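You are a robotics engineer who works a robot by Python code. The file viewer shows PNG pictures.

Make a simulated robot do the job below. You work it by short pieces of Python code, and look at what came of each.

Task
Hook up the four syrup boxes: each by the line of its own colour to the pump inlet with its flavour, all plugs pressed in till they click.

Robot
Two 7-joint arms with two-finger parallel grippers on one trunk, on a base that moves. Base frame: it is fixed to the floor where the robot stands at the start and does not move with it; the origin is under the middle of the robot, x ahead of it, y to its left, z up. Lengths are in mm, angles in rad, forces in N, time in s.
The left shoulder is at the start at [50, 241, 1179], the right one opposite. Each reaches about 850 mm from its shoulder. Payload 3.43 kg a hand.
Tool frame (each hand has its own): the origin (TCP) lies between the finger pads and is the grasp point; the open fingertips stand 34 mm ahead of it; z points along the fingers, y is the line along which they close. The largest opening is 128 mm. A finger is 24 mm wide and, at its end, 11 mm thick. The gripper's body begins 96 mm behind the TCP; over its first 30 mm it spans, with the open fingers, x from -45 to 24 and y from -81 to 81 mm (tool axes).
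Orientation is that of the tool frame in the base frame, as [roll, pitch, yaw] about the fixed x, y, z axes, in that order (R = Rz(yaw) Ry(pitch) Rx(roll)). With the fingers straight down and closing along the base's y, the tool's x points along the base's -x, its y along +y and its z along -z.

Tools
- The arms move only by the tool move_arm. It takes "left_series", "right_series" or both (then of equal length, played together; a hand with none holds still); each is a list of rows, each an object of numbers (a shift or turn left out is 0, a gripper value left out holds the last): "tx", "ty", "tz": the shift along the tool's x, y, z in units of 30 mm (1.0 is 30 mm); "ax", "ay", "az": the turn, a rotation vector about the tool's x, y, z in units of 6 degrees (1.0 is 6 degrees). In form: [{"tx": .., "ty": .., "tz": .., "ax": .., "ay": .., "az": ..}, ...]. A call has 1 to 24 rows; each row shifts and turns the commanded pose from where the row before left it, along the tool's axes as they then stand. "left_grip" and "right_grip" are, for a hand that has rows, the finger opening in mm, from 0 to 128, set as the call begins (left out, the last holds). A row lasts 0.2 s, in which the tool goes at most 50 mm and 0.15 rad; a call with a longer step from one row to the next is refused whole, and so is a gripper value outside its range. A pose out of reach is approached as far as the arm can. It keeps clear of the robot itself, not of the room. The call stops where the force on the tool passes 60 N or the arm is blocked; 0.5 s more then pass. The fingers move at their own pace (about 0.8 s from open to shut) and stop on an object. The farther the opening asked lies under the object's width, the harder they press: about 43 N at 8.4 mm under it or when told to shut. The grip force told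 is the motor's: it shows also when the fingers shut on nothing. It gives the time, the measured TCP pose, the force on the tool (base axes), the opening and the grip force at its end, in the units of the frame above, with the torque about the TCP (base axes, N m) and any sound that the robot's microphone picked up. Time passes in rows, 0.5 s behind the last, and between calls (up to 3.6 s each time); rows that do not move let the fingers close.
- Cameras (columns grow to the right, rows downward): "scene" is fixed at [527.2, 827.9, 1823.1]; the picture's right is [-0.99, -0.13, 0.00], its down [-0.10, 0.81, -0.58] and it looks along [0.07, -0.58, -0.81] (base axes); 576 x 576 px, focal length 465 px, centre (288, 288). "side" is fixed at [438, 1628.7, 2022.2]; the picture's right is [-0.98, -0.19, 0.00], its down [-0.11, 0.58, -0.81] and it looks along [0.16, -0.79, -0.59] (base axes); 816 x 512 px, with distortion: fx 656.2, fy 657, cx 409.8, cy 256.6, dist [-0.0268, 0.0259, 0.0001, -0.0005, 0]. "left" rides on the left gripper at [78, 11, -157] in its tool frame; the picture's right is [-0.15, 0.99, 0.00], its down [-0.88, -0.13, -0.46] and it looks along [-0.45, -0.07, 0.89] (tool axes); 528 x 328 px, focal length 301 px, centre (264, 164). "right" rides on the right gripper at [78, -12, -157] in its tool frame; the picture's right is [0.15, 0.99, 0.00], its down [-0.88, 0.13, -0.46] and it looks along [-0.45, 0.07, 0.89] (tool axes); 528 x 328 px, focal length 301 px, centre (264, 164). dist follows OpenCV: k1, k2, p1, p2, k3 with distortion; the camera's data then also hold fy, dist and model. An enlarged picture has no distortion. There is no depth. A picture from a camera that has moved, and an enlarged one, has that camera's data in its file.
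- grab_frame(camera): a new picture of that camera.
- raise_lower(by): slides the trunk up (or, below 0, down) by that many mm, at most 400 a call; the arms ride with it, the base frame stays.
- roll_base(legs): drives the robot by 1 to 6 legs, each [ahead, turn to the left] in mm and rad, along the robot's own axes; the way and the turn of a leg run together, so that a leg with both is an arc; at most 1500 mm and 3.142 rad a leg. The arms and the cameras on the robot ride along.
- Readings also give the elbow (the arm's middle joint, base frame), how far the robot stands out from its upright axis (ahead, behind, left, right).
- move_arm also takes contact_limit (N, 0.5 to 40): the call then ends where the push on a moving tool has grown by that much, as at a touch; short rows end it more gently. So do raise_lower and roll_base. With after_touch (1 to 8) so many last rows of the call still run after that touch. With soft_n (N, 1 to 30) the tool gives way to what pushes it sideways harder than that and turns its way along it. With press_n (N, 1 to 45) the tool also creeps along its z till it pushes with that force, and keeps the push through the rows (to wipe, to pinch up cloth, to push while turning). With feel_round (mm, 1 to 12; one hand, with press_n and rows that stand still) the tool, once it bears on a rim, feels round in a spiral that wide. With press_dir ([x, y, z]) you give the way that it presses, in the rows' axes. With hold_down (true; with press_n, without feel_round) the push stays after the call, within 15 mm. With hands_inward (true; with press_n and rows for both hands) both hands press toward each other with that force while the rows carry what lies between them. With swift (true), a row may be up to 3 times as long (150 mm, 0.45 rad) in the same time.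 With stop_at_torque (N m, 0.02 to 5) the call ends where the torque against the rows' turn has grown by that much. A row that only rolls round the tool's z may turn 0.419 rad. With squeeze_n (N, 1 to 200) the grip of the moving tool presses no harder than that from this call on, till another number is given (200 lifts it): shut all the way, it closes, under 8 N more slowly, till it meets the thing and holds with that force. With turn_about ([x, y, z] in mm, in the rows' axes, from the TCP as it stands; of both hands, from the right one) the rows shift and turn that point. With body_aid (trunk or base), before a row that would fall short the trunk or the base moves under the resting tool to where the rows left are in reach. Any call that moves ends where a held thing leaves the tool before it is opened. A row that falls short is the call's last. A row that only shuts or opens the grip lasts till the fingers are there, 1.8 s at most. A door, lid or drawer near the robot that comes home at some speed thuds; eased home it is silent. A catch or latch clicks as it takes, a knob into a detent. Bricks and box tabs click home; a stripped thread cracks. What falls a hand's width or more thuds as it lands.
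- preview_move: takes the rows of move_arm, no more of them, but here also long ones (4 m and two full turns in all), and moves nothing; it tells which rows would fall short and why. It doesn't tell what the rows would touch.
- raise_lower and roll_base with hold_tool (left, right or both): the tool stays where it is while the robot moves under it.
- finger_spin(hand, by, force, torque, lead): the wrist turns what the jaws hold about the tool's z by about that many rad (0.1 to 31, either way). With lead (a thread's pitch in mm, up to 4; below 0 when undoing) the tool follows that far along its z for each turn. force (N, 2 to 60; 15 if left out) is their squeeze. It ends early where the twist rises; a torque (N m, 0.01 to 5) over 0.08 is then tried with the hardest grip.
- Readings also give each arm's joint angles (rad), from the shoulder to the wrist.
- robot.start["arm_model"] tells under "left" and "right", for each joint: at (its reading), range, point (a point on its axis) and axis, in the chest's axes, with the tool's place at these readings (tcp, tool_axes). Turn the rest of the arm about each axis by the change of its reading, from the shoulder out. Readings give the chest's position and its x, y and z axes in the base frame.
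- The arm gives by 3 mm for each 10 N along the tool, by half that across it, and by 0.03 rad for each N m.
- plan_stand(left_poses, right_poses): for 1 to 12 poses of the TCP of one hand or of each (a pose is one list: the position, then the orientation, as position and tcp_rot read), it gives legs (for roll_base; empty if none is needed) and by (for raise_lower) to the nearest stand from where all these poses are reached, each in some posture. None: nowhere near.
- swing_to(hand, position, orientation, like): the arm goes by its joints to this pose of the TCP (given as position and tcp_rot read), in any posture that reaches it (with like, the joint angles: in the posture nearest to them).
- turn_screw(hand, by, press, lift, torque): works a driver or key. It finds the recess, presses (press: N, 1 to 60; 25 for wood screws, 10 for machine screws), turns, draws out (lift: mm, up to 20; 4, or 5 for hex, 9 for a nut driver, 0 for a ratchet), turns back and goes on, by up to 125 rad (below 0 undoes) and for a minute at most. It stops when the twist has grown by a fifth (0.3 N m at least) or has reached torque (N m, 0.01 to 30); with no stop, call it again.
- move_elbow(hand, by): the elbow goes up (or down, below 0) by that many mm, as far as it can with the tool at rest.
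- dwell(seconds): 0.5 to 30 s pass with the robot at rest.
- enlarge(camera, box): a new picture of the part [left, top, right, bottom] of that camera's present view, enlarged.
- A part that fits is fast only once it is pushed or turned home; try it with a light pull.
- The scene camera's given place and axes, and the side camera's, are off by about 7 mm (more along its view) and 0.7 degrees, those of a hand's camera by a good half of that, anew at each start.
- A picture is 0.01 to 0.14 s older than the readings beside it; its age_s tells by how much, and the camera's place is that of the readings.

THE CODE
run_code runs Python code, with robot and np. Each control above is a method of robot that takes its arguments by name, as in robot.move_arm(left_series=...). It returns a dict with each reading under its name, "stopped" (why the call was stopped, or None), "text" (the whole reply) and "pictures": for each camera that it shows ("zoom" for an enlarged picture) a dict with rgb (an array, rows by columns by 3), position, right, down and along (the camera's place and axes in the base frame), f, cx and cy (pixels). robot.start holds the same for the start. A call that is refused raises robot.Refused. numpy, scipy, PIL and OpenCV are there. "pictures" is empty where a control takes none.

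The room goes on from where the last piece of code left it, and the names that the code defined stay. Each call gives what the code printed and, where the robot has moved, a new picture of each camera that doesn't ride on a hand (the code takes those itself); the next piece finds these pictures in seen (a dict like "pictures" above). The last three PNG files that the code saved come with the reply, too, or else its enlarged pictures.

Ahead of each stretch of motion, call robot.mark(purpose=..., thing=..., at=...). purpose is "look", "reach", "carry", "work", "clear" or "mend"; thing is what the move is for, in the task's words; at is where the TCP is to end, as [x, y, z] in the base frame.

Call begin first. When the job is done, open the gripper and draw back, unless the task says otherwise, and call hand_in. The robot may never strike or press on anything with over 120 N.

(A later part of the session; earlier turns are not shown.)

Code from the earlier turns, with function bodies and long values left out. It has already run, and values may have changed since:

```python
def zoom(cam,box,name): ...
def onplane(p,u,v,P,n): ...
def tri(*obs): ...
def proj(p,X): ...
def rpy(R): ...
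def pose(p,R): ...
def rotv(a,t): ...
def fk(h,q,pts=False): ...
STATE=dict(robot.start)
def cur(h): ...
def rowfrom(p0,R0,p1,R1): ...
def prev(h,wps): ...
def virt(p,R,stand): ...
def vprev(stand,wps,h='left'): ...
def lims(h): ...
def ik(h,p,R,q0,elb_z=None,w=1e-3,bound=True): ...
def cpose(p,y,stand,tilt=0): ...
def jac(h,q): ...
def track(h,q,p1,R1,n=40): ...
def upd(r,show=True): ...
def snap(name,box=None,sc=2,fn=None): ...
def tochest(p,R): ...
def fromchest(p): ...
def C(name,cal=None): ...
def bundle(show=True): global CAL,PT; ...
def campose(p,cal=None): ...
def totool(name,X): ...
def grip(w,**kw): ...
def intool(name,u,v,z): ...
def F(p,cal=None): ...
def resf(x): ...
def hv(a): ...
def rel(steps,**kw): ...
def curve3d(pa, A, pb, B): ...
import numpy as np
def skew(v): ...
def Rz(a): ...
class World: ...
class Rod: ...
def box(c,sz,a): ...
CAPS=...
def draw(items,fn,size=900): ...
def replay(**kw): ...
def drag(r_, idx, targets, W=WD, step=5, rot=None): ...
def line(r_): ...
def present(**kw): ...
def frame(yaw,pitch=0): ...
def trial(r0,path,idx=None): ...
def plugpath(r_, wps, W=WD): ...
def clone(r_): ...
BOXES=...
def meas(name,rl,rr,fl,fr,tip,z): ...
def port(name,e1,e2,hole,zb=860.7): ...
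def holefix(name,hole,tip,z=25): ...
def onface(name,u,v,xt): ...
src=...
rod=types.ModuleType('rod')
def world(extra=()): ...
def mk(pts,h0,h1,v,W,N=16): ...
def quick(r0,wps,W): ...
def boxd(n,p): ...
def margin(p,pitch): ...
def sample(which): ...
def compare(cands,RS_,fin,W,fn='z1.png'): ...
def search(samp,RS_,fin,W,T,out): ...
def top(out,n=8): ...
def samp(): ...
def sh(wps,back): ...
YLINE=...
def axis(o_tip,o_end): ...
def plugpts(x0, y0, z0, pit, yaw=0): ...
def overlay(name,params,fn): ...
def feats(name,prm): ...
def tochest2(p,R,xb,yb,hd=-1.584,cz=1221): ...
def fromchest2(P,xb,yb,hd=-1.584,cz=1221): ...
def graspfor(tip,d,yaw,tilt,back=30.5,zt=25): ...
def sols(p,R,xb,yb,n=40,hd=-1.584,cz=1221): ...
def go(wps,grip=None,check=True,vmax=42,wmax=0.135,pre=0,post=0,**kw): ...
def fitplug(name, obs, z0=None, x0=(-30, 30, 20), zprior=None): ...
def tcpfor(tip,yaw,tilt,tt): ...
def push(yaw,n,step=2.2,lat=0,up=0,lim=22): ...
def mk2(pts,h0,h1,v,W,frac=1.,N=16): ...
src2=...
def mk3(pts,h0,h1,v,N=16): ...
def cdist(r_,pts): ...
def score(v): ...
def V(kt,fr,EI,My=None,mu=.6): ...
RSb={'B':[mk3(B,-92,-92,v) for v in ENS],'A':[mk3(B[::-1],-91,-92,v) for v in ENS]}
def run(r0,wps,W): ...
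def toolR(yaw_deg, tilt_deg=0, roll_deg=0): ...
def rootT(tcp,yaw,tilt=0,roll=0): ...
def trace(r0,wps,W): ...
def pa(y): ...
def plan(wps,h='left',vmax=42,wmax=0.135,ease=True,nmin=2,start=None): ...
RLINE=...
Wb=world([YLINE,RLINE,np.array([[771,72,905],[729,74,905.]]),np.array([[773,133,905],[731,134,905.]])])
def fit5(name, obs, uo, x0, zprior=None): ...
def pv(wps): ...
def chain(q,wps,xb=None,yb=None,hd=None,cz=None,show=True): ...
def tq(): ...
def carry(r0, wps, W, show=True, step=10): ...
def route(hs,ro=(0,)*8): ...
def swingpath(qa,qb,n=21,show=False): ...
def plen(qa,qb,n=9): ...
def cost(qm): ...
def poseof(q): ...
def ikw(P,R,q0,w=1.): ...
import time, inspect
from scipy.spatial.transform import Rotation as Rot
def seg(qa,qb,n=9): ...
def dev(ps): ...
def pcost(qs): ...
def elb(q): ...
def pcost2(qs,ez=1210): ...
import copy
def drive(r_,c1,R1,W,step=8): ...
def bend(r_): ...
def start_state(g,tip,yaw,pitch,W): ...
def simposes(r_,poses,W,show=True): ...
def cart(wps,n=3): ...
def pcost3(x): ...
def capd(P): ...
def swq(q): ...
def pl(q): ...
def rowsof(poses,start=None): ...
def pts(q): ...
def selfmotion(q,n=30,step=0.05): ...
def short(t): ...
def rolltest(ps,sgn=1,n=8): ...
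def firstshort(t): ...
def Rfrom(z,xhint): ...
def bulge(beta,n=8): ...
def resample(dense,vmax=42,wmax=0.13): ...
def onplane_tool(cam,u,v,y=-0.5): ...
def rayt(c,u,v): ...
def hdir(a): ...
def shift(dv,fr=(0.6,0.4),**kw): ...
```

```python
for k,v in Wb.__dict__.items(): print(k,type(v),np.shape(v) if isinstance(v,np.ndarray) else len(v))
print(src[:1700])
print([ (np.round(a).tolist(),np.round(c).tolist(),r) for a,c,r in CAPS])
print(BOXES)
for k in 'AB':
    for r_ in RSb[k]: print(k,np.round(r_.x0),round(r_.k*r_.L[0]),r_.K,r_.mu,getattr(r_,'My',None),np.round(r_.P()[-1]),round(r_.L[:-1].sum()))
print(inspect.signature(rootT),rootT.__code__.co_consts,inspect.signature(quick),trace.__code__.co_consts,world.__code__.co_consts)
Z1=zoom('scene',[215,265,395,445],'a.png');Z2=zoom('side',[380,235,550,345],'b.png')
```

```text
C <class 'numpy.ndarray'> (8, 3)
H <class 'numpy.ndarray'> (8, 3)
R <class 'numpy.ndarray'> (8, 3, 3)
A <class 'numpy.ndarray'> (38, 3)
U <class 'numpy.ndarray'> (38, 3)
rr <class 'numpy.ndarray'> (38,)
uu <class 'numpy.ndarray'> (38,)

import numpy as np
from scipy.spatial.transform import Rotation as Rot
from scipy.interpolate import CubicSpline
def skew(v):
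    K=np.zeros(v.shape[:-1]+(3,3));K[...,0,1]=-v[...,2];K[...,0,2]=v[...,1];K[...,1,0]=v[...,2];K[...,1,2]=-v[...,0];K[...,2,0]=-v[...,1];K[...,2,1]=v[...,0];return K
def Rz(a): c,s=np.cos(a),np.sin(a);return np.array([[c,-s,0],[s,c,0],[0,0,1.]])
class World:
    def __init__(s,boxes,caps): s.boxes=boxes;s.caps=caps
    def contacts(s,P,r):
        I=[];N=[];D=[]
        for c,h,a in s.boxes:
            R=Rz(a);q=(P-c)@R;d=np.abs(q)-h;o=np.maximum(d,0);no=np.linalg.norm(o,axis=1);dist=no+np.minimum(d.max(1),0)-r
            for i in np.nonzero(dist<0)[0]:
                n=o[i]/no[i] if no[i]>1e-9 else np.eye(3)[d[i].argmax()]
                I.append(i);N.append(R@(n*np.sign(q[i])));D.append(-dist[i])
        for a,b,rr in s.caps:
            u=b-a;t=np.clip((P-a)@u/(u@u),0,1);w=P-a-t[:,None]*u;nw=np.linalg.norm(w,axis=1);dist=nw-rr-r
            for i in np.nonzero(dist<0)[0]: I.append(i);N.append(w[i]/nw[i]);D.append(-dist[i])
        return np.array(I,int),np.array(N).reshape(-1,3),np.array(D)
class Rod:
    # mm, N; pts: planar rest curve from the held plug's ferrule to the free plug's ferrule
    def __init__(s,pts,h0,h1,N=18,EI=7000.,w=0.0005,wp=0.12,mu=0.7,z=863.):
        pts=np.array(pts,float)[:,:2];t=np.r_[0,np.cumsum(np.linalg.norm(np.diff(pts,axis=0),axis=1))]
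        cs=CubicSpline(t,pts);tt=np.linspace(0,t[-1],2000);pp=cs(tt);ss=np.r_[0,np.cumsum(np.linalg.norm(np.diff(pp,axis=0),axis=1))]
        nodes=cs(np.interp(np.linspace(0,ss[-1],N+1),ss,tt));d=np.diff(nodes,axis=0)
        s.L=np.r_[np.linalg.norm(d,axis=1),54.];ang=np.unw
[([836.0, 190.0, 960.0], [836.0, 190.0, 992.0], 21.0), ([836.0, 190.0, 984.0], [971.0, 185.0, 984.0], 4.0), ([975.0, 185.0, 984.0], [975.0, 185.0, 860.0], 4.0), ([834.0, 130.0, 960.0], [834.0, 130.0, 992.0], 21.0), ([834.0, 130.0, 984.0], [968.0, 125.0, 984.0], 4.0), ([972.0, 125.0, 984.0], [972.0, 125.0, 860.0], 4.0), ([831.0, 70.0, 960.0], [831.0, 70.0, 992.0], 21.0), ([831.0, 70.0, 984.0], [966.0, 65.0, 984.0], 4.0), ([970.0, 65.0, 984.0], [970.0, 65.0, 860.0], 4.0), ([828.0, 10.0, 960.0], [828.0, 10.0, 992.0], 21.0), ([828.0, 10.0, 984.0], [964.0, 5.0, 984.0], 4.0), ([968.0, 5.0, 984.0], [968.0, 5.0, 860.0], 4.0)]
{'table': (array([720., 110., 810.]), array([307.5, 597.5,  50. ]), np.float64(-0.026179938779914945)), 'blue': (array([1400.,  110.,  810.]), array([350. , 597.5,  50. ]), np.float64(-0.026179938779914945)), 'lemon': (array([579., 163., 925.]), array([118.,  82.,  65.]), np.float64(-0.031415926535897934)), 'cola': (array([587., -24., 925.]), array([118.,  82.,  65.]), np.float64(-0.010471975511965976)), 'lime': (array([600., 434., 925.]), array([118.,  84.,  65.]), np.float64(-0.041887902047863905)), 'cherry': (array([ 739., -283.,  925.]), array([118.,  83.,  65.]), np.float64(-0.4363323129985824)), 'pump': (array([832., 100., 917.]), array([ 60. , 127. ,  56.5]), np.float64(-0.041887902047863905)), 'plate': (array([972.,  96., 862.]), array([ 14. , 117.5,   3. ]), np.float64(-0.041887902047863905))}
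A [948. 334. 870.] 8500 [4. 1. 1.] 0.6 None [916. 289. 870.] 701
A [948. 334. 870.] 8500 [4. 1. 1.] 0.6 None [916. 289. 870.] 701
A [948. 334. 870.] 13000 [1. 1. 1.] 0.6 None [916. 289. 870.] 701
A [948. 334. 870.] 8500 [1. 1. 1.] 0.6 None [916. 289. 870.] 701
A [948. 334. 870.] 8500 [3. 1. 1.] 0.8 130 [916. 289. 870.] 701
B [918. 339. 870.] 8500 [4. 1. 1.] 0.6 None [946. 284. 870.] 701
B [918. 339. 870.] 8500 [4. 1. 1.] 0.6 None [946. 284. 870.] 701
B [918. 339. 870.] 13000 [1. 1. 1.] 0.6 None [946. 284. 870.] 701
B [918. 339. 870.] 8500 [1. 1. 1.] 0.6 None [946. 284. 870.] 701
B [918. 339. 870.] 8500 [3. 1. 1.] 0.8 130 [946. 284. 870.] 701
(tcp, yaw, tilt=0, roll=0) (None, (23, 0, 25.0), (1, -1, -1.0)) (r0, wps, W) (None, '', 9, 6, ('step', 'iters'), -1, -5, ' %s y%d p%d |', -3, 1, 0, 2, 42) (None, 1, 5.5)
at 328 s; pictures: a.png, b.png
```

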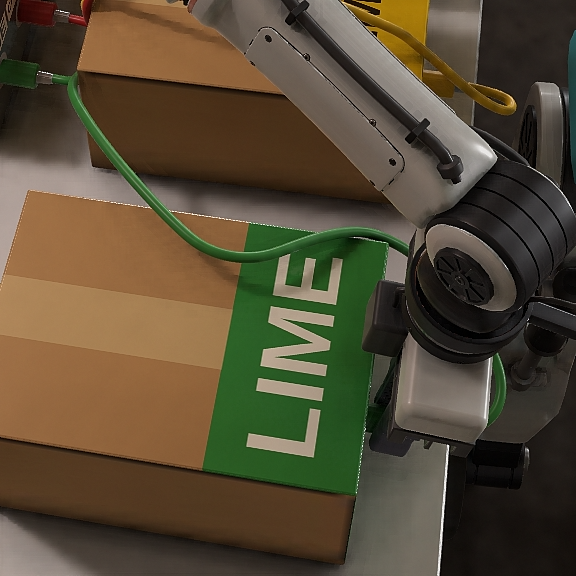

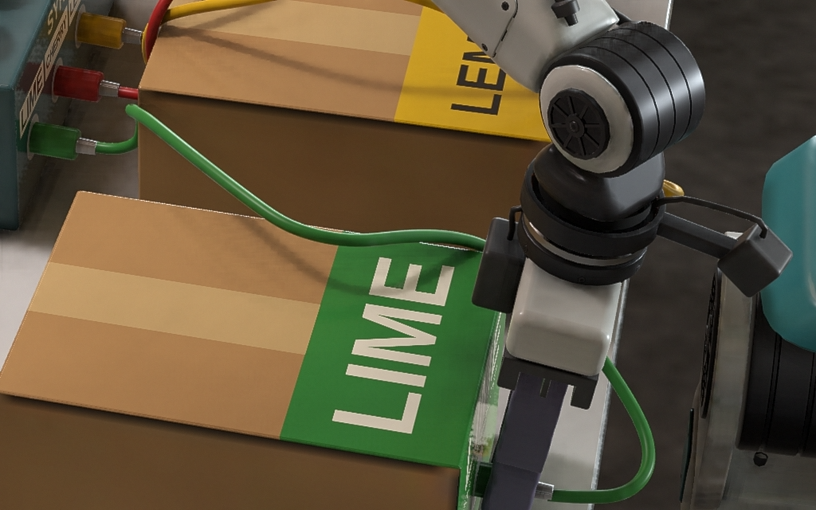

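```python
A=np.array([(56,76),(71,80),(80,110),(110,160),(150,205),(190,243),(235,257),(285,250),(330,234),(370,233),(405,248)],float)
Bq=np.array([(100,146),(128,140),(133,110),(170,135),(220,175),(270,215),(320,235),(360,240),(410,235),(450,237),(485,245)],float)
GL=curve3d(F(Z1),A,F(Z2),Bq);print(np.round(GL))
GLINE=np.array([(734,194,903),(716,205,916),(706,232,955),(690,270,985),(660,312,1005),(620,355,1015),(580,378,1015),(540,378,1005),(505,360,995),(470,346,975),(425,350,940),(385,385,912),(390,428,904),(425,444,904)],float)
Wb2=world([YLINE,RLINE,GLINE])
def ends(r_):
    P=r_.P();dd=P[-1]-P[-5];dd/=np.linalg.norm(dd)
    return '%s y%d p%d'%(np.round(P[-1]).astype(int).tolist(),np.degrees(np.arctan2(dd[1],dd[0])),np.degrees(np.arcsin(dd[2])))
def sim(r0,wps,W,allw=False):
    r_=copy.deepcopy(r0);out=[]
    for w in wps:
        x1,R1=rootT(np.array(w[0],float),*w[1:]);r_.move(W,x1,R1,step=9,iters=6);out.append(ends(r_))
    r_.settle(W,6);out.append(ends(r_))
    return r_,(' | '.join(out) if allw else out[-1])
def showall(cands,key,W,fn,idx=(0,2,3,4),allw=False):
    items=[];cols=['red','blue','green','orange','purple','black']
    for (nm,wps),col in zip(cands.items(),cols):
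        for i in idx:
            r_,t=sim(RSb[key][i],wps,W,allw);print(nm,col,i,t);items.append((r_.P(),col))
    draw(items,fn)
end=[((430,0,1060),-40),((425,-20,980),-10),((435,-22,929),-2.4)]
t0=time.time()
cands={'c1':[((910,330,1000),-85),((760,380,1200),-100),((560,200,1180),-100)]+end,
       'c2':[((910,330,1000),-85),((690,450,1280),-70),((520,200,1200),-80)]+end}
showall(cands,'B',Wb2,'z1.png',idx=(0,3),allw=True);print(time.time()-t0)
```

```text
[[ 734.  193.  902.    0.]
 [ 718.  206.  918.    0.]
 [ 690.  286.  999.    0.]
 [ 659.  338. 1023.    0.]
 [ 628.  370. 1027.    0.]
 [ 600.  393. 1026.    0.]
 [ 572.  396. 1019.    0.]
 [ 542.  384. 1013.    0.]
 [ 515.  363. 1001.    0.]
 [ 490.  354.  992.    1.]
 [ 479.  378. 1014.   21.]]
c1 red 0 [945, 294, 869] y-102 p0 | [971, 290, 867] y-71 p-11 | [986, 324, 864] y-34 p-17 | [868, 235, 868] y0 p-6 | [814, 247, 869] y1 p0 | [812, 249, 871] y2 p2 | [787, 254, 870] y4 p0
c1 red 3 [942, 293, 869] y-94 p0 | [956, 285, 865] y-65 p-16 | [985, 335, 864] y-30 p-11 | [877, 236, 866] y0 p-12 | [833, 253, 867] y4 p-12 | [787, 256, 871] y5 p2 | [760, 259, 871] y6 p2
c2 blue 0 [945, 294, 869] y-102 p0 | [1010, 571, 864] y-14 p-22 | [871, 523, 864] y3 p-22 | [797, 417, 892] y-35 p-19 | [783, 413, 895] y-37 p-16 | [792, 444, 887] y-23 p-19 | [790, 441, 889] y-25 p-18
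c2 blue 3 [942, 293, 869] y-94 p0 | [863, 515, 864] y-30 p-33 | [845, 535, 865] y8 p-20 | [791, 369, 934] y-39 p-7 | [785, 424, 868] y-23 p-46 | [807, 532, 938] y42 p-25 | [800, 522, 952] y54 p-19
31.694754362106323
at 328 s; pictures: z1.png
```

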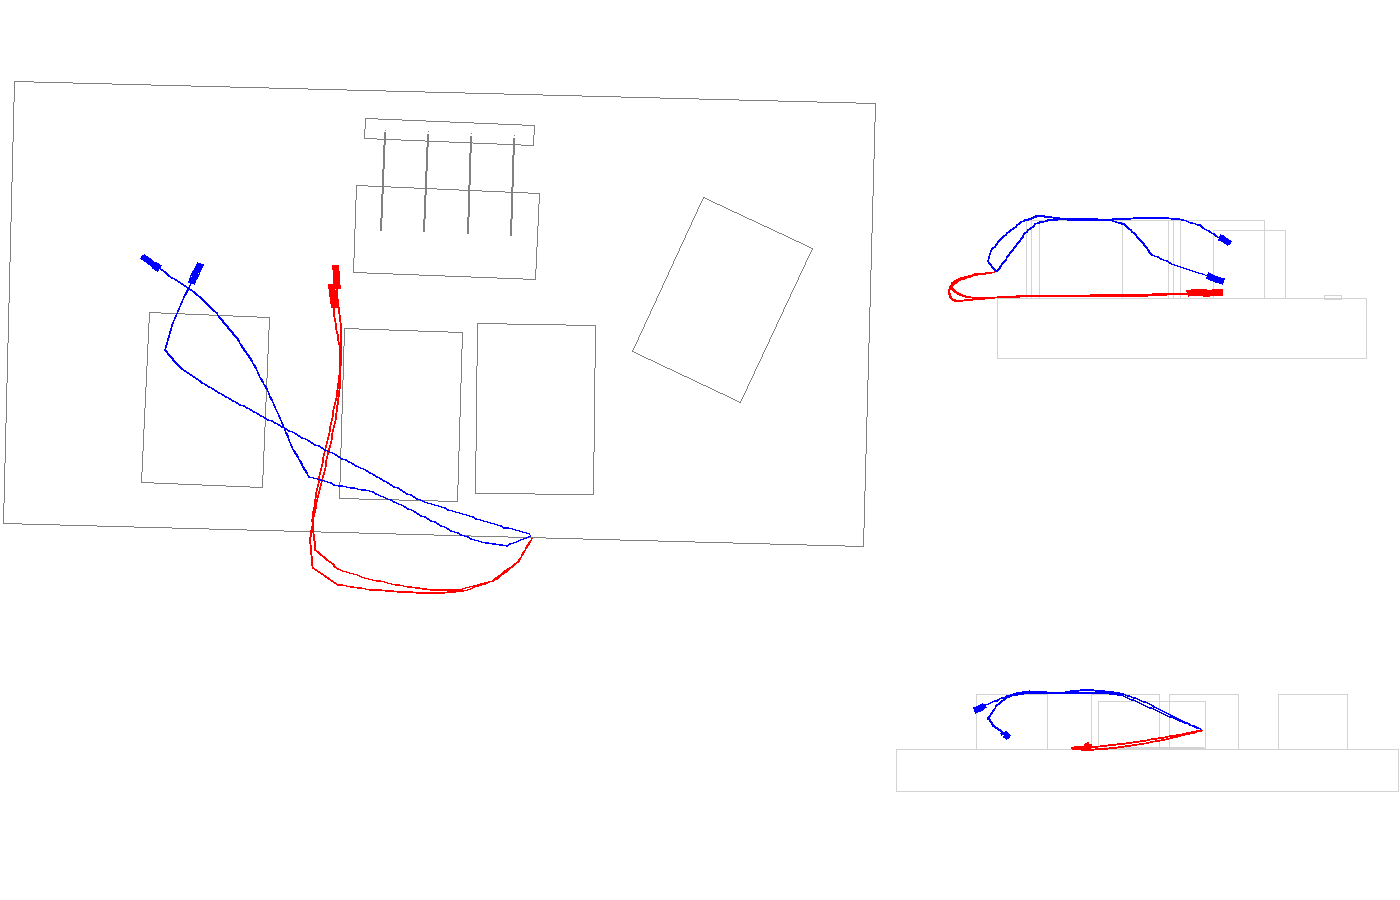

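```python
def sim(r0,wps,W,allw=False,step=6):
    r_=copy.deepcopy(r0);out=[];mx=0
    for w in wps:
        x1,R1=rootT(np.array(w[0],float),*w[1:]);r_.move(W,x1,R1,step=step,iters=6);out.append(ends(r_))
    r_.settle(W,6);out.append(ends(r_))
    return r_,(' | '.join(out) if allw else out[-1])
GLINE=np.array([(734,194,903),(718,206,918),(704,240,962),(690,286,999),(659,338,1023),(628,370,1027),(600,393,1026),(572,396,1019),(542,384,1013),(515,363,1001),(490,354,992),(425,350,940),(385,385,912),(390,428,904),(425,444,904)],float)
Wb2=world([YLINE,RLINE,GLINE])
import os;print(os.cpu_count())
t0=time.time()
end=[((440,10,1090),-50),((425,-18,980),-12),((435,-22,929),-2.4)]
cands={'c2':[((910,330,1000),-85),((690,450,1280),-70),((520,200,1220),-80)]+end,
       'c3':[((900,330,1020),-85),((720,420,1280),-50,10),((540,180,1230),-70,10)]+end}
showall(cands,'B',Wb2,'z1.png',idx=(0,2,3,4),allw=True);print(time.time()-t0)
```

```text
2
c2 red 0 [942, 286, 870] y-104 p0 | [941, 426, 865] y-43 p-20 | [923, 474, 865] y-10 p-19 | [748, 591, 967] y47 p-15 | [685, 542, 1001] y49 p3 | [659, 499, 1001] y44 p3 | [636, 459, 1000] y37 p0
c2 red 2 [944, 290, 869] y-85 p0 | [756, 492, 864] y-52 p-48 | [746, 546, 864] y15 p-38 | [485, 545, 864] y65 p-21 | [392, 189, 582] y35 p-48 | [373, 45, 470] y17 p-60 | [373, 45, 467] y18 p-60
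c2 red 3 [945, 290, 870] y-92 p0 | [872, 425, 864] y-44 p-28 | [875, 519, 864] y2 p-28 | [831, 494, 860] y-4 p-25 | [767, 498, 861] y-18 p-36 | [749, 492, 861] y-29 p-38 | [746, 495, 864] y-31 p-39
c2 red 4 [947, 285, 869] y-92 p0 | [900, 441, 864] y-41 p-27 | [891, 532, 864] y8 p-23 | [829, 463, 862] y-14 p-29 | [783, 521, 863] y3 p-43 | [753, 523, 862] y-4 p-47 | [704, 593, 875] y70 p-45
c3 blue 0 [941, 287, 869] y-99 p0 | [947, 414, 865] y-32 p-16 | [909, 516, 864] y4 p-23 | [577, 555, 991] y47 p-3 | [487, 438, 1006] y52 p27 | [248, 84, 278] y94 p-76 | [249, 80, 277] y95 p-76
c3 blue 2 [946, 284, 869] y-82 p-2 | [815, 447, 864] y-33 p-40 | [818, 544, 864] y15 p-35 | [567, 555, 993] y53 p-2 | [512, 281, 871] y31 p3 | [511, 281, 871] y31 p3 | [493, 276, 876] y34 p7
c3 blue 3 [948, 285, 869] y-86 p0 | [885, 403, 864] y-33 p-25 | [902, 531, 864] y10 p-23 | [769, 636, 886] y67 p-38 | [716, 270, 867] y0 p-9 | [686, 266, 869] y8 p0 | [682, 266, 870] y8 p0
c3 blue 4 [943, 288, 869] y-90 p0 | [907, 414, 864] y-32 p-24 | [899, 542, 864] y12 p-23 | [825, 564, 864] y21 p-35 | [815, 481, 927] y34 p-31 | [797, 490, 944] y40 p-26 | [795, 486, 946] y40 p-26
101.1714596748352
at 328 s; pictures: z1.png
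```

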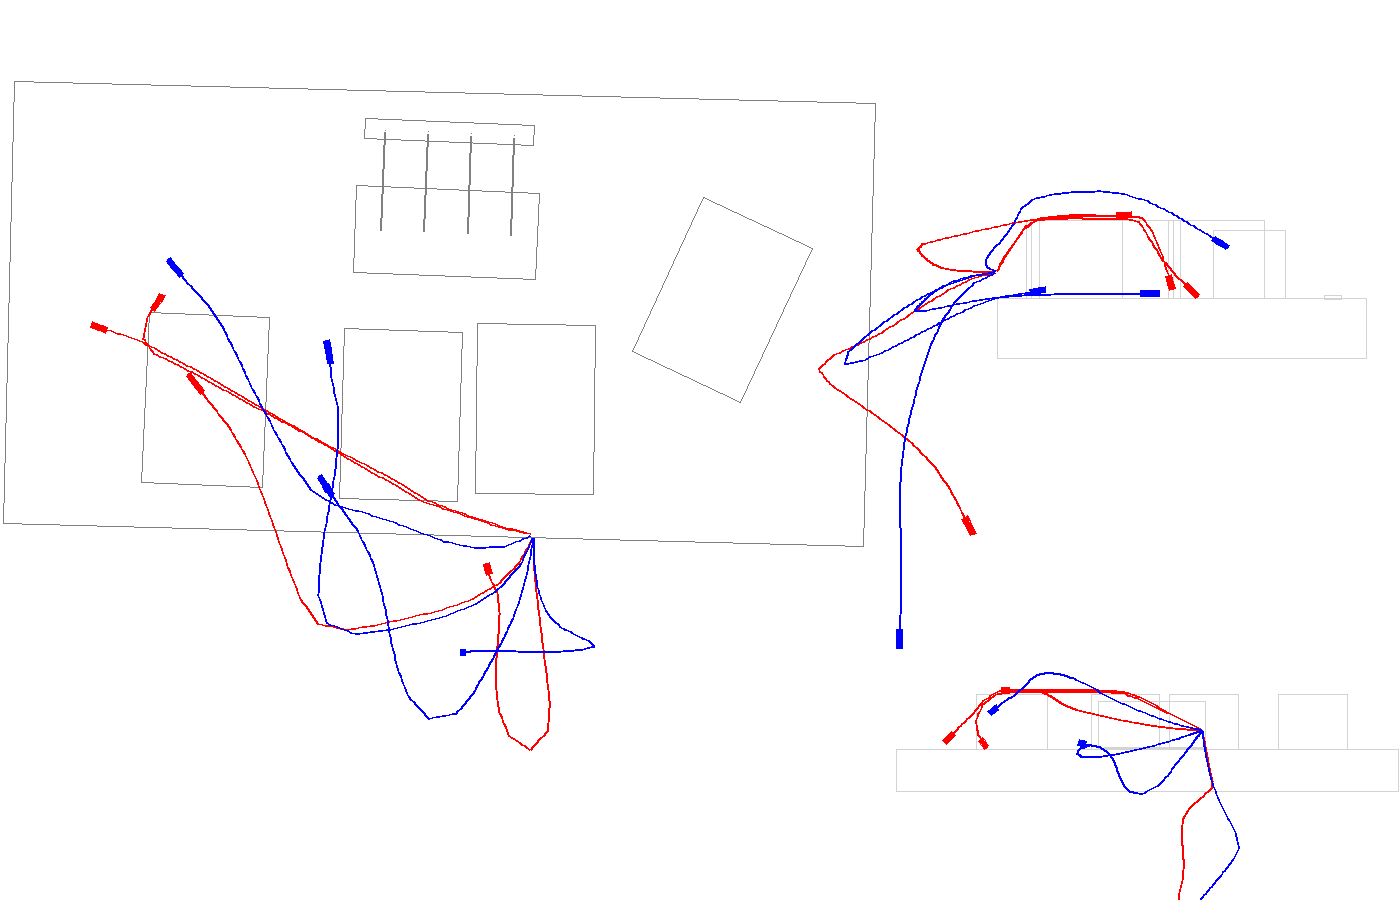

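```python
i=src2.index('for it in range(iters)');print(src2[i:i+520])
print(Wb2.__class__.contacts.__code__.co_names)
```

```text
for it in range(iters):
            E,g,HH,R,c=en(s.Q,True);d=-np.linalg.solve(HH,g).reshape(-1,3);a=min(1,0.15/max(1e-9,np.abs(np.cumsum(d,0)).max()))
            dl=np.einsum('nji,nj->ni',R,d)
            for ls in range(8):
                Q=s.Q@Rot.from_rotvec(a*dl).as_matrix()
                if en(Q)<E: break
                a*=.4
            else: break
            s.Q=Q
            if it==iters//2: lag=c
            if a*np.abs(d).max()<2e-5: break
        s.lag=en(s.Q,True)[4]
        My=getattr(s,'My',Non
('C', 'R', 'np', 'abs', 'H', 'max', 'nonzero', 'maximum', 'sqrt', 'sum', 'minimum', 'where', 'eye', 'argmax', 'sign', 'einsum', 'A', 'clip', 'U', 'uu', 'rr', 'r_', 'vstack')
at 328 s; pictures: none, as the robot has not moved
```

```python
import types
s3=src2.replace("dl=np.einsum('nji,nj->ni',R,d)","dl=np.einsum('nji,nj->ni',R,d);a=min(a,5.0/max(1e-9,np.linalg.norm((s.Jf@d.ravel()).reshape(-1,3),axis=1).max()))").replace("s.G=G;s.th=th;s.R=R","s.G=G;s.th=th;s.R=R;s.Jf=Jf")
rod3=types.ModuleType('rod3');exec(s3,rod3.__dict__)
import sys;sys.modules['rod3']=rod3
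def to3(r0):
    r_=copy.deepcopy(r0);r_.__class__=rod3.Rod;return r_
R3={k:[to3(r_) for r_ in RSb[k]] for k in 'AB'}
def sim(r0,wps,W,allw=False,step=7,iters=7):
    r_=copy.deepcopy(r0);out=[]
    for w in wps:
        x1,R1=rootT(np.array(w[0],float),*w[1:]);r_.move(W,x1,R1,step=step,iters=iters);r_.settle(W,2);out.append(ends(r_))
    r_.settle(W,8);out.append(ends(r_))
    return r_,(' | '.join(out) if allw else out[-1])
KEEP={}
def showall(cands,key,W,fn,idx=(0,2,3,4),allw=False):
    items=[];cols=['red','blue','green','orange','purple','black']
    for (nm,wps),col in zip(cands.items(),cols):
        for i in idx:
            r_,t=sim(R3[key][i],wps,W,allw);print(nm,col,i,t);items.append((r_.P(),col));KEEP[(key,nm,i)]=r_
    draw(items,fn)
t0=time.time()
endI=[((742,80,1080),-75),((740,30,1020),-78),((738,28,940),-70),((746,13,929),-2.4)]
cands={'p1':[((910,330,1000),-85),((690,450,1280),-50,10),((700,220,1180),-60)]+endI}
showall(cands,'B',Wb2,'z1.png',idx=(0,2,3,4),allw=True);print(time.time()-t0)
```

```text
p1 red 0 [950, 287, 870] y-99 p0 | [940, 465, 865] y-27 p-16 | [935, 475, 864] y-5 p-23 | [928, 576, 864] y16 p-29 | [850, 687, 864] y54 p-30 | [850, 685, 866] y81 p-13 | [862, 667, 867] y81 p-7 | [864, 665, 868] y82 p-6
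p1 red 2 [947, 288, 869] y-83 p0 | [776, 486, 864] y-31 p-41 | [775, 549, 864] y19 p-40 | [701, 654, 864] y69 p-39 | [642, 674, 866] y91 p-37 | [610, 683, 883] y101 p-30 | [597, 677, 928] y106 p-18 | [599, 680, 935] y105 p-16
p1 red 3 [953, 285, 870] y-89 p0 | [867, 429, 864] y-32 p-24 | [920, 443, 864] y-15 p-24 | [927, 508, 865] y-11 p-20 | [890, 630, 864] y27 p-28 | [845, 671, 864] y49 p-32 | [760, 680, 868] y94 p-5 | [764, 674, 870] y91 p0
p1 red 4 [947, 289, 869] y-90 p0 | [883, 456, 864] y-29 p-24 | [888, 489, 864] y-7 p-24 | [878, 580, 864] y11 p-25 | [807, 675, 864] y50 p-31 | [713, 700, 864] y87 p-33 | [678, 690, 885] y98 p-32 | [680, 690, 886] y97 p-32
45.580644607543945
at 328 s; pictures: z1.png
```

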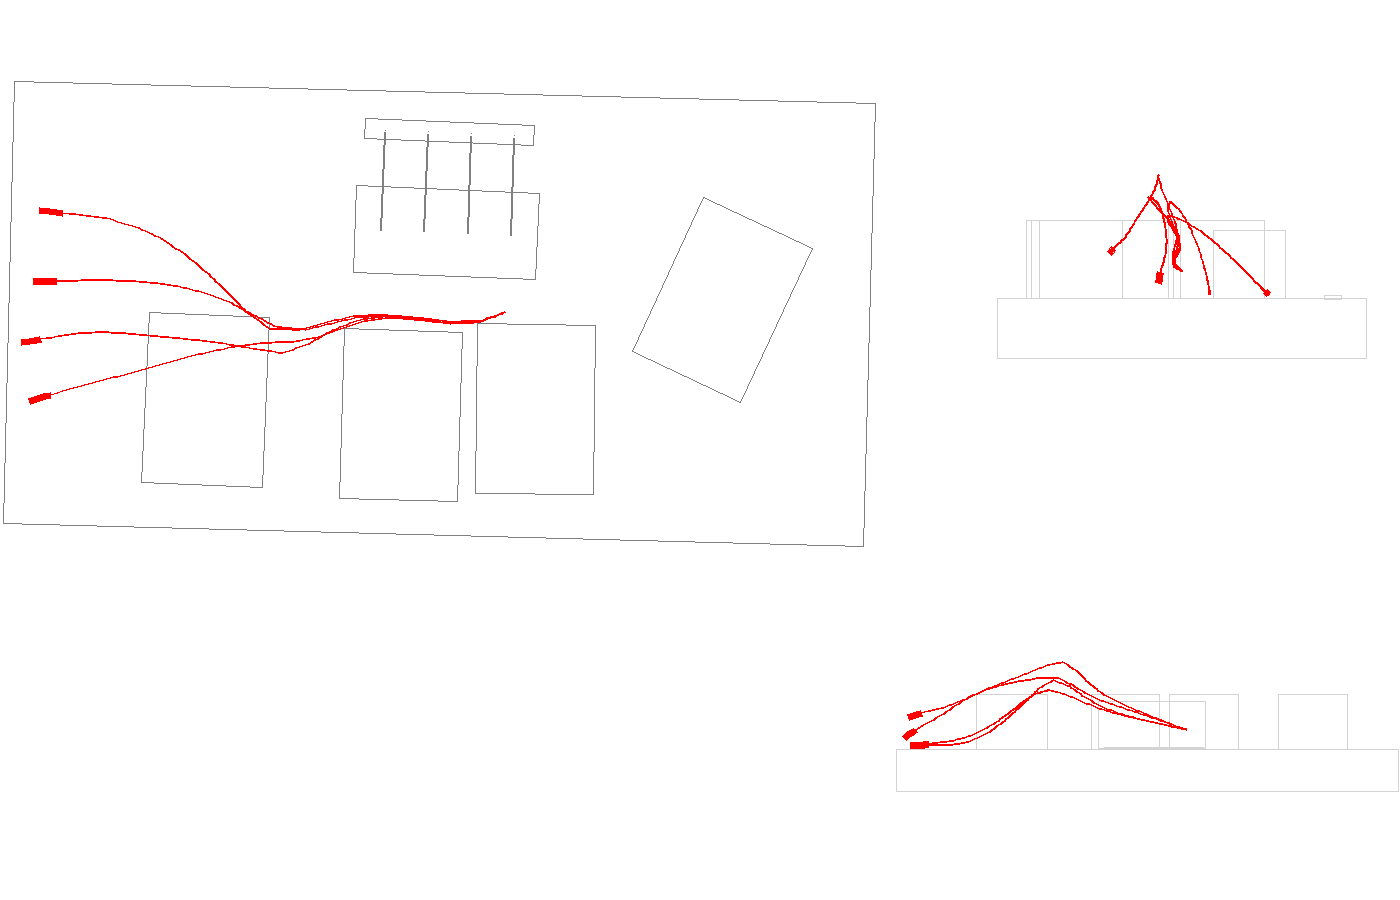

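```python
def grasp_pose(r_,tmax=25):
    P=r_.P();dd=P[-1]-P[-5];dd/=np.linalg.norm(dd)
    yaw=np.degrees(np.arctan2(dd[1],dd[0]));pit=np.clip(np.degrees(np.arcsin(dd[2])),-40,10)
    R=toolR(yaw,pit);return P[-3]-R@np.array([-4,0,25.]),yaw,pit
def drive(r_,c1,R1,W,step=7):
    X,R,P=r_.fk(r_.Q);i0=len(P)-3
    c0=P[i0].copy();R0=R[-1].copy()
    w=Rot.from_matrix(R1@R0.T).as_rotvec()
    n=int(max(np.linalg.norm(c1-c0)/step,np.linalg.norm(w)/(step*0.012),1))+1
    for k in range(1,n+1):
        Rt=Rot.from_rotvec(w*k/n).as_matrix()@R0
        r_.pins=[('p',i0,c0+(c1-c0)*k/n),('r',r_.n-1,Rt)]
        r_.solve(W,r_.P(),8)
    for k in range(4): r_.solve(W,r_.P(),8)
    X,R,P=r_.fk(r_.Q)
    return 2*(c1-P[i0]), 4000*Rot.from_matrix(R1@R[-1].T).as_rotvec()
def second(r0,wps,W,show=True):
    r_=copy.deepcopy(r0);p,y,t=grasp_pose(r_)
    w=[(p,y,t),(p+[0,-25,90],y,t*0.7)]+wps
    o=simposes(r_,[(p,toolR(y,t))]+cart(w,1),W,show);return r_
CWp=[((640,480,1230),100,10),((520,250,1270),100,10),((440,20,1200),90,5),((420,-50,1080),60,0),((425,-30,975),15,0),((440,-22,929),-2.4,0)]
CCWp=[((640,480,1230),130,10),((520,250,1250),200,10),((440,40,1130),280,5),((425,-10,1020),330,0),((425,-22,960),350,0),((440,-22,929),357.6,0)]
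t0=time.time();items=[]
for nm,wp,col in [('CW',CWp,'red'),('CCW',CCWp,'blue')]:
    for i in (0,3):
        print(nm,i);r_=second(KEEP[('B','p1',i)],wp,Wb2);items.append((r_.P(),col))
draw(items,'z1.png');print(time.time()-t0)
```

```text
CW 0
[861 616 986] F1.1 Mtool [ 6 10 36] bend50@7 mid [[718, 183, 941], [679, 331, 1015], [811, 433, 1001]]
[ 640  480 1230] F1.4 Mtool [-76  45 134] bend55@7 mid [[719, 184, 934], [679, 320, 1015], [767, 356, 1141]]
[ 520  250 1270] F6.4 Mtool [-262  361   89] bend72@15 mid [[729, 183, 925], [684, 336, 968], [598, 302, 1101]]
[ 440   20 1200] F11.0 Mtool [-238  503   79] bend109@15 mid [[722, 182, 940], [612, 247, 1015], [506, 138, 1084]]
[ 420  -50 1080] F22.7 Mtool [ -46  458 -172] bend131@15 mid [[716, 183, 943], [607, 215, 1010], [504, 76, 1009]]
[425 -30 975] F8.9 Mtool [187 320 130] bend161@15 mid [[719, 182, 946], [614, 205, 996], [504, 72, 1009]]
[440 -22 929] F2.4 Mtool [ -26 -211 -211] bend67@15 mid [[721, 181, 951], [617, 203, 998], [481, 96, 997]]
CW 3
[764 622 984] F0.5 Mtool [ 3 12  4] bend55@7 mid [[716, 180, 949], [687, 295, 1071], [756, 432, 997]]
[ 640  480 1230] F0.5 Mtool [12 25 21] bend60@7 mid [[700, 155, 989], [673, 134, 1153], [690, 295, 1178]]
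[ 520  250 1270] F0.5 Mtool [15 20 50] bend64@7 mid [[696, 100, 1024], [719, -15, 1144], [631, 98, 1216]]
[ 440   20 1200] F0.5 Mtool [-4 33 49] bend57@7 mid [[648, 27, 1012], [651, -142, 1009], [537, -134, 1122]]
[ 420  -50 1080] F0.7 Mtool [-4 12 93] bend54@7 mid [[648, 28, 1015], [673, -135, 1057], [515, -180, 1073]]
[425 -30 975] F1.0 Mtool [ -29 -106   56] bend63@7 mid [[635, 45, 1019], [573, -17, 1157], [431, -48, 1082]]
[440 -22 929] F1.0 Mtool [ -41 -124   21] bend67@7 mid [[637, 44, 1021], [554, 14, 1151], [432, 3, 1043]]
CCW 0
[861 616 986] F1.1 Mtool [ 6 10 36] bend50@7 mid [[718, 183, 941], [679, 331, 1015], [811, 433, 1001]]
[ 640  480 1230] F1.2 Mtool [-77  42  95] bend51@7 mid [[720, 184, 932], [683, 315, 1020], [778, 375, 1133]]
[ 520  250 1250] F0.5 Mtool [ 30 -13  21] bend53@7 mid [[716, 178, 951], [695, 155, 1100], [703, 271, 1190]]
[ 440   40 1130] F0.4 Mtool [ 15 -12 -15] bend39@7 mid [[716, 178, 955], [640, 194, 1101], [490, 216, 1123]]
[ 425  -10 1020] F0.8 Mtool [ -11  -29 -128] bend36@4 mid [[717, 176, 963], [600, 187, 1061], [438, 150, 1040]]
[425 -22 960] F1.6 Mtool [  -2  -79 -191] bend49@15 mid [[718, 176, 965], [598, 177, 1045], [443, 119, 1002]]
[440 -22 929] F1.3 Mtool [   2  -67 -143] bend49@4 mid [[724, 166, 985], [585, 158, 1020], [426, 111, 977]]
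CCW 3
[764 622 984] F0.5 Mtool [ 3 12  4] bend55@7 mid [[716, 180, 949], [687, 295, 1071], [756, 432, 997]]
[ 640  480 1230] F0.5 Mtool [11 34 -6] bend58@7 mid [[700, 155, 990], [708, 153, 1157], [732, 315, 1169]]
[ 520  250 1250] F0.5 Mtool [25 51 -6] bend64@7 mid [[710, 141, 1007], [822, 186, 1121], [698, 279, 1154]]
[ 440   40 1130] F0.7 Mtool [ 21  50 -76] bend57@7 mid [[702, 160, 993], [663, 293, 1085], [519, 209, 1069]]
[ 425  -10 1020] F1.2 Mtool [   9   20 -175] bend45@7 mid [[710, 159, 998], [596, 244, 1076], [464, 153, 1011]]
[425 -22 960] F1.6 Mtool [  10  -39 -216] bend55@15 mid [[713, 158, 1001], [580, 211, 1068], [452, 125, 988]]
[440 -22 929] F1.7 Mtool [  18  -90 -229] bend58@15 mid [[714, 157, 1002], [579, 198, 1070], [452, 114, 987]]
49.78607988357544
at 328 s; pictures: z1.png
```

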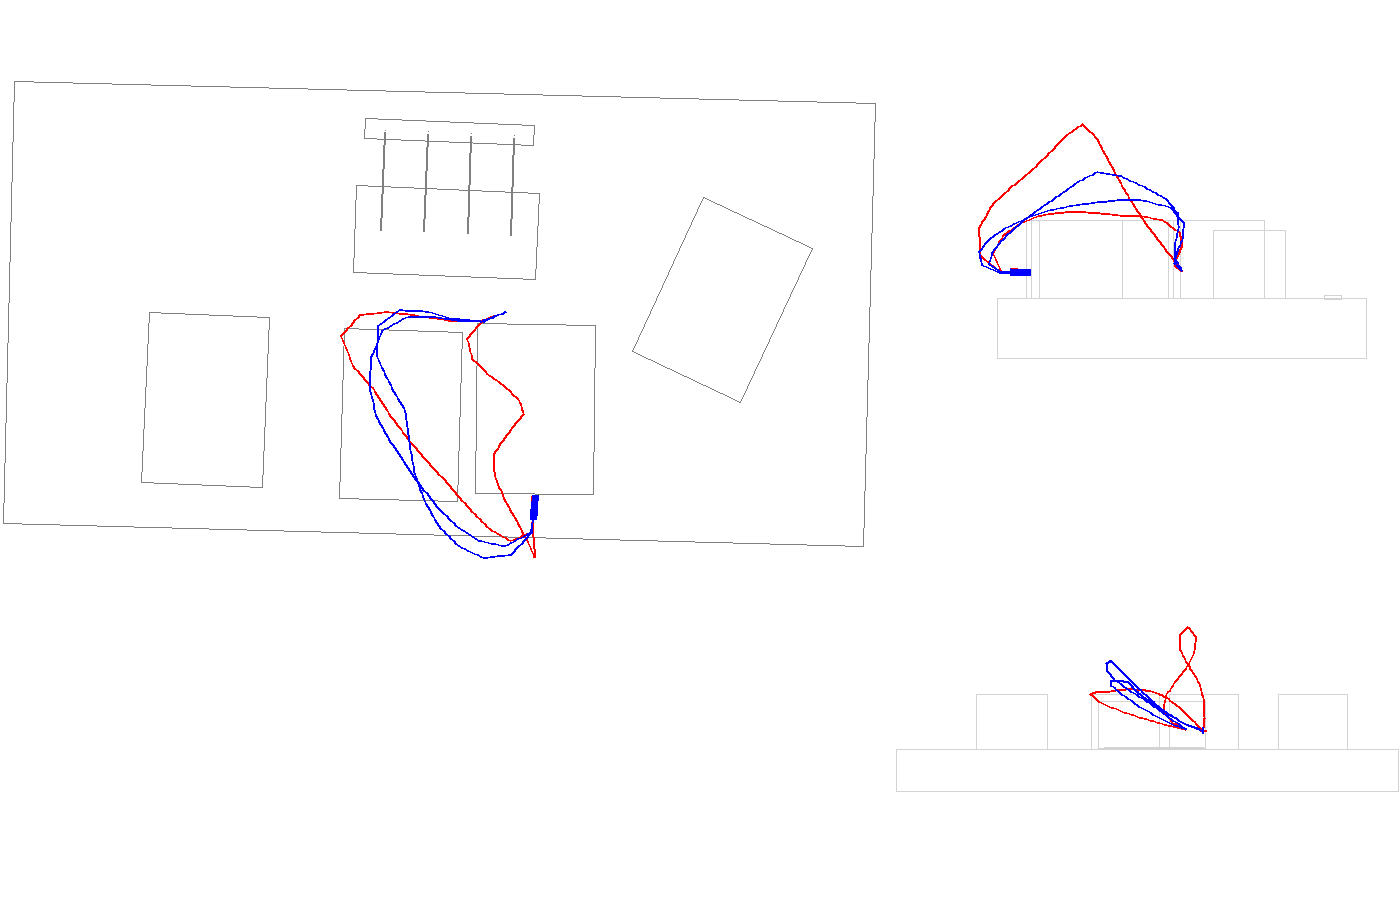

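```python
def world2(lines,r=8):
    caps=list(CAPS)
    for L in lines:
        for i in range(len(L)-1):
            a,c=L[i].copy(),L[i+1].copy();rr=5.0
            if min(a[2],c[2])>975: rr=r+4;a[2]-=8;c[2]-=8
            caps.append((a,c,rr))
    return rod.World(list(BOXES.values()),caps)
Wb3=world2([YLINE,RLINE,GLINE])
t0=time.time()
cands={'a1':[((945,330,1000),-95),((760,480,1330),-140,10),((730,220,1200),-100)]+endI,
       'a2':[((945,330,1000),-95),((850,430,1300),-120,10),((760,200,1200),-100)]+endI}
showall(cands,'A',Wb3,'z1.png',idx=(0,2,3,4),allw=True);print(time.time()-t0)
```

```text
a1 red 0 [901, 297, 870] y-82 p0 | [721, 420, 864] y-133 p-24 | [721, 423, 864] y-152 p-33 | [722, 435, 871] y156 p2 | [722, 434, 865] y155 p-17 | [722, 435, 864] y132 p-47 | [728, 438, 864] y86 p-47 | [728, 439, 864] y85 p-45
a1 red 2 [914, 294, 870] y-95 p0 | [757, 535, 864] y-153 p-51 | [725, 508, 864] y166 p-59 | [725, 512, 869] y123 p-3 | [723, 517, 865] y126 p-18 | [729, 518, 864] y99 p-30 | [731, 518, 864] y88 p-24 | [731, 518, 864] y88 p-24
a1 red 3 [901, 296, 870] y-90 p1 | [827, 361, 864] y-106 p-34 | [814, 339, 864] y-48 p-42 | [844, 284, 864] y-14 p-34 | [848, 281, 864] y-17 p-25 | [851, 279, 864] y-24 p-23 | [859, 278, 864] y-26 p-24 | [862, 279, 864] y-24 p-24
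a1 red 4 [913, 297, 870] y-88 p0 | [817, 406, 864] y-113 p-40 | [798, 413, 864] y-38 p-64 | [800, 411, 864] y33 p-54 | [801, 412, 864] y44 p-39 | [803, 413, 864] y42 p-37 | [803, 415, 864] y44 p-35 | [803, 415, 864] y47 p-34
a2 blue 0 [901, 297, 870] y-82 p0 | [857, 326, 865] y-105 p-19 | [709, 322, 864] y-125 p-27 | [628, 331, 870] y-172 p2 | [623, 329, 870] y-172 p2 | [621, 328, 869] y-172 p0 | [610, 322, 865] y-170 p-16 | [609, 322, 864] y-170 p-20
a2 blue 2 [914, 294, 870] y-95 p0 | [847, 437, 864] y-119 p-45 | [741, 296, 864] y-109 p-50 | [704, 100, 864] y-93 p-24 | [703, 60, 864] y-91 p-20 | [704, 60, 865] y-90 p-19 | [704, 59, 865] y-90 p-17 | [704, 59, 865] y-90 p-18
a2 blue 3 [901, 296, 870] y-90 p1 | [889, 306, 864] y-97 p-25 | [875, 290, 864] y-43 p-33 | [899, 237, 864] y-31 p-24 | [910, 231, 867] y-9 p-9 | [912, 234, 869] y-1 p0 | [918, 234, 871] y0 p2 | [921, 234, 870] y0 p2
a2 blue 4 [913, 297, 870] y-88 p0 | [855, 366, 864] y-107 p-32 | [845, 361, 864] y-33 p-54 | [850, 355, 864] y12 p-37 | [851, 355, 864] y15 p-34 | [854, 355, 864] y23 p-35 | [855, 357, 864] y37 p-29 | [855, 356, 864] y38 p-28
81.846608877182
at 328 s; pictures: z1.png
```

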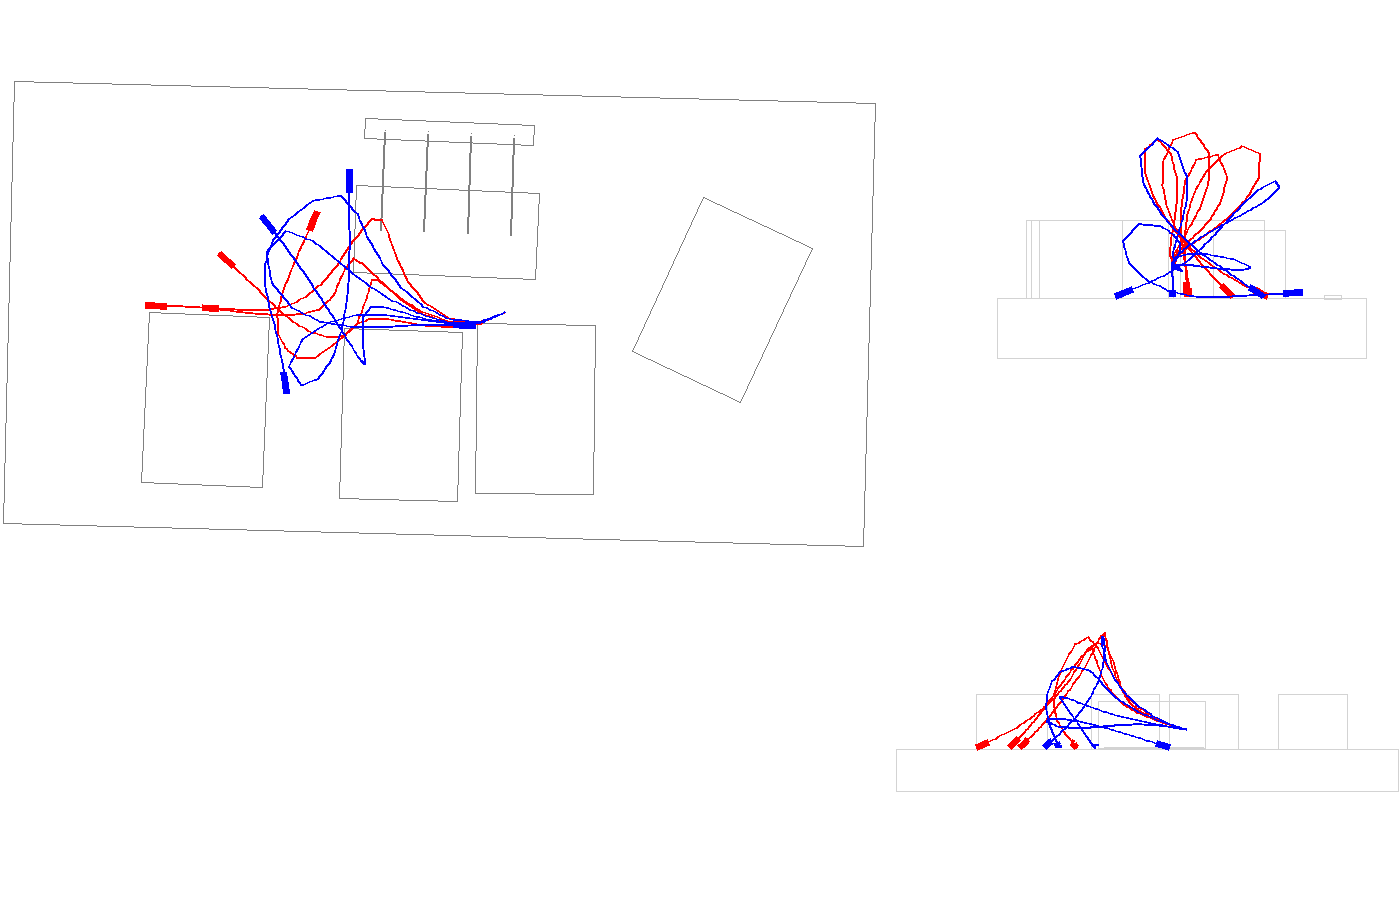

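```python
Pc,Rc=cur('left')
qn=np.array(STATE['left_joint angles'])
away=[(Pc+[-8,0,60],-2.4,6),((470,445,1075),-3,3),((680,435,1120),-35,0),((870,365,1080),-80,0),((912,335,1000),-91,0)]
o=chain(qn,away+[((914,320,896),-92,0),((910,330,1000),-85,0),((690,450,1280),-50,10),((700,220,1180),-60,0),((742,80,1080),-75,0),((740,30,1020),-78,0),((738,28,940),-70,0),((746,13,929),-2.4,0)])
print(pv(away))
Z1=zoom('scene',[115,305,175,365],'a.png');Z2=zoom('side',[295,278,345,310],'b.png')
```

```text
[452. 442. 990.] (-2.4, 6) q [ 1.25  2.16  1.97  1.95 -1.63 -1.48 -2.55] m 0.37 err 0.0 elb [ 653.  251. 1276.] min z 1256
   [ 470  445 1075] (-3, 3) q [ 1.1   2.1   1.88  1.89 -1.79 -1.64 -2.44] m 0.37 err 0.0 elb [ 664.  227. 1297.] min z 1276
   [ 680  435 1120] (-35, 0) q [ 0.97  1.8   1.88  1.49 -1.68 -1.86 -2.33] m 0.15 err 0.0 elb [ 704.  148. 1269.] min z 1268
   [ 870  365 1080] (-80, 0) q [ 0.97  1.68  1.92  0.98 -1.48 -1.81 -2.47] m 0.14 err 0.0 elb [ 713.  118. 1247.] min z 1245
   [ 912  335 1000] (-91, 0) q [ 1.12  1.63  2.02  0.86 -1.59 -1.58 -2.51] m 0.21 err 0.0 elb [ 715.  108. 1231.] min z 1231
   [914 320 896] (-92, 0) q [ 1.39  1.65  2.2   0.84 -1.89 -1.26 -2.48] m 0.37 err 0.0 elb [ 714.  113. 1219.] min z 1219
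   [ 910  330 1000] (-85, 0) q [ 1.12  1.6   2.    0.9  -1.57 -1.6  -2.42] m 0.38 err 0.0 elb [ 716.  101. 1228.] min z 1219
   [ 690  450 1280] (-50, 10) q [ 0.84  2.22  1.8   0.91 -1.55 -2.24 -2.35] m -0.23 err 0.0 elb [ 640.  226. 1355.] min z 1228
   [ 700  220 1180] (-60, 0) q [ 0.61  1.32  1.61  1.92 -1.7  -2.49 -2.8 ] m -0.48 err 0.0 elb [ 713.   39. 1176.] min z 1176
   [ 742   80 1080] (-75, 0) q [ 0.7   0.79  1.39  2.06 -1.28 -2.55 -2.39] m -0.58 err 0.0 elb [ 643.  -64. 1071.] min z 1071
   [ 740   30 1020] (-78, 0) q [ 0.77  0.54  1.39  2.11 -1.14 -2.4  -2.18] m -0.53 err 0.0 elb [ 584. -110. 1041.] min z 1040
   [738  28 940] (-70, 0) q [ 0.78  0.35  1.58  2.11 -1.   -2.15 -1.95] m -0.38 err 0.0 elb [ 534. -130. 1021.] min z 1021
   [746  13 929] (-2.4, 0) q [ 1.02  0.33  1.64  2.06 -1.15 -1.91 -0.82] m -0.13 err 0.0 elb [ 529. -174. 1073.] min z 1023
every row is in reach
at 328 s; pictures: scene, side, a.png, b.png
```

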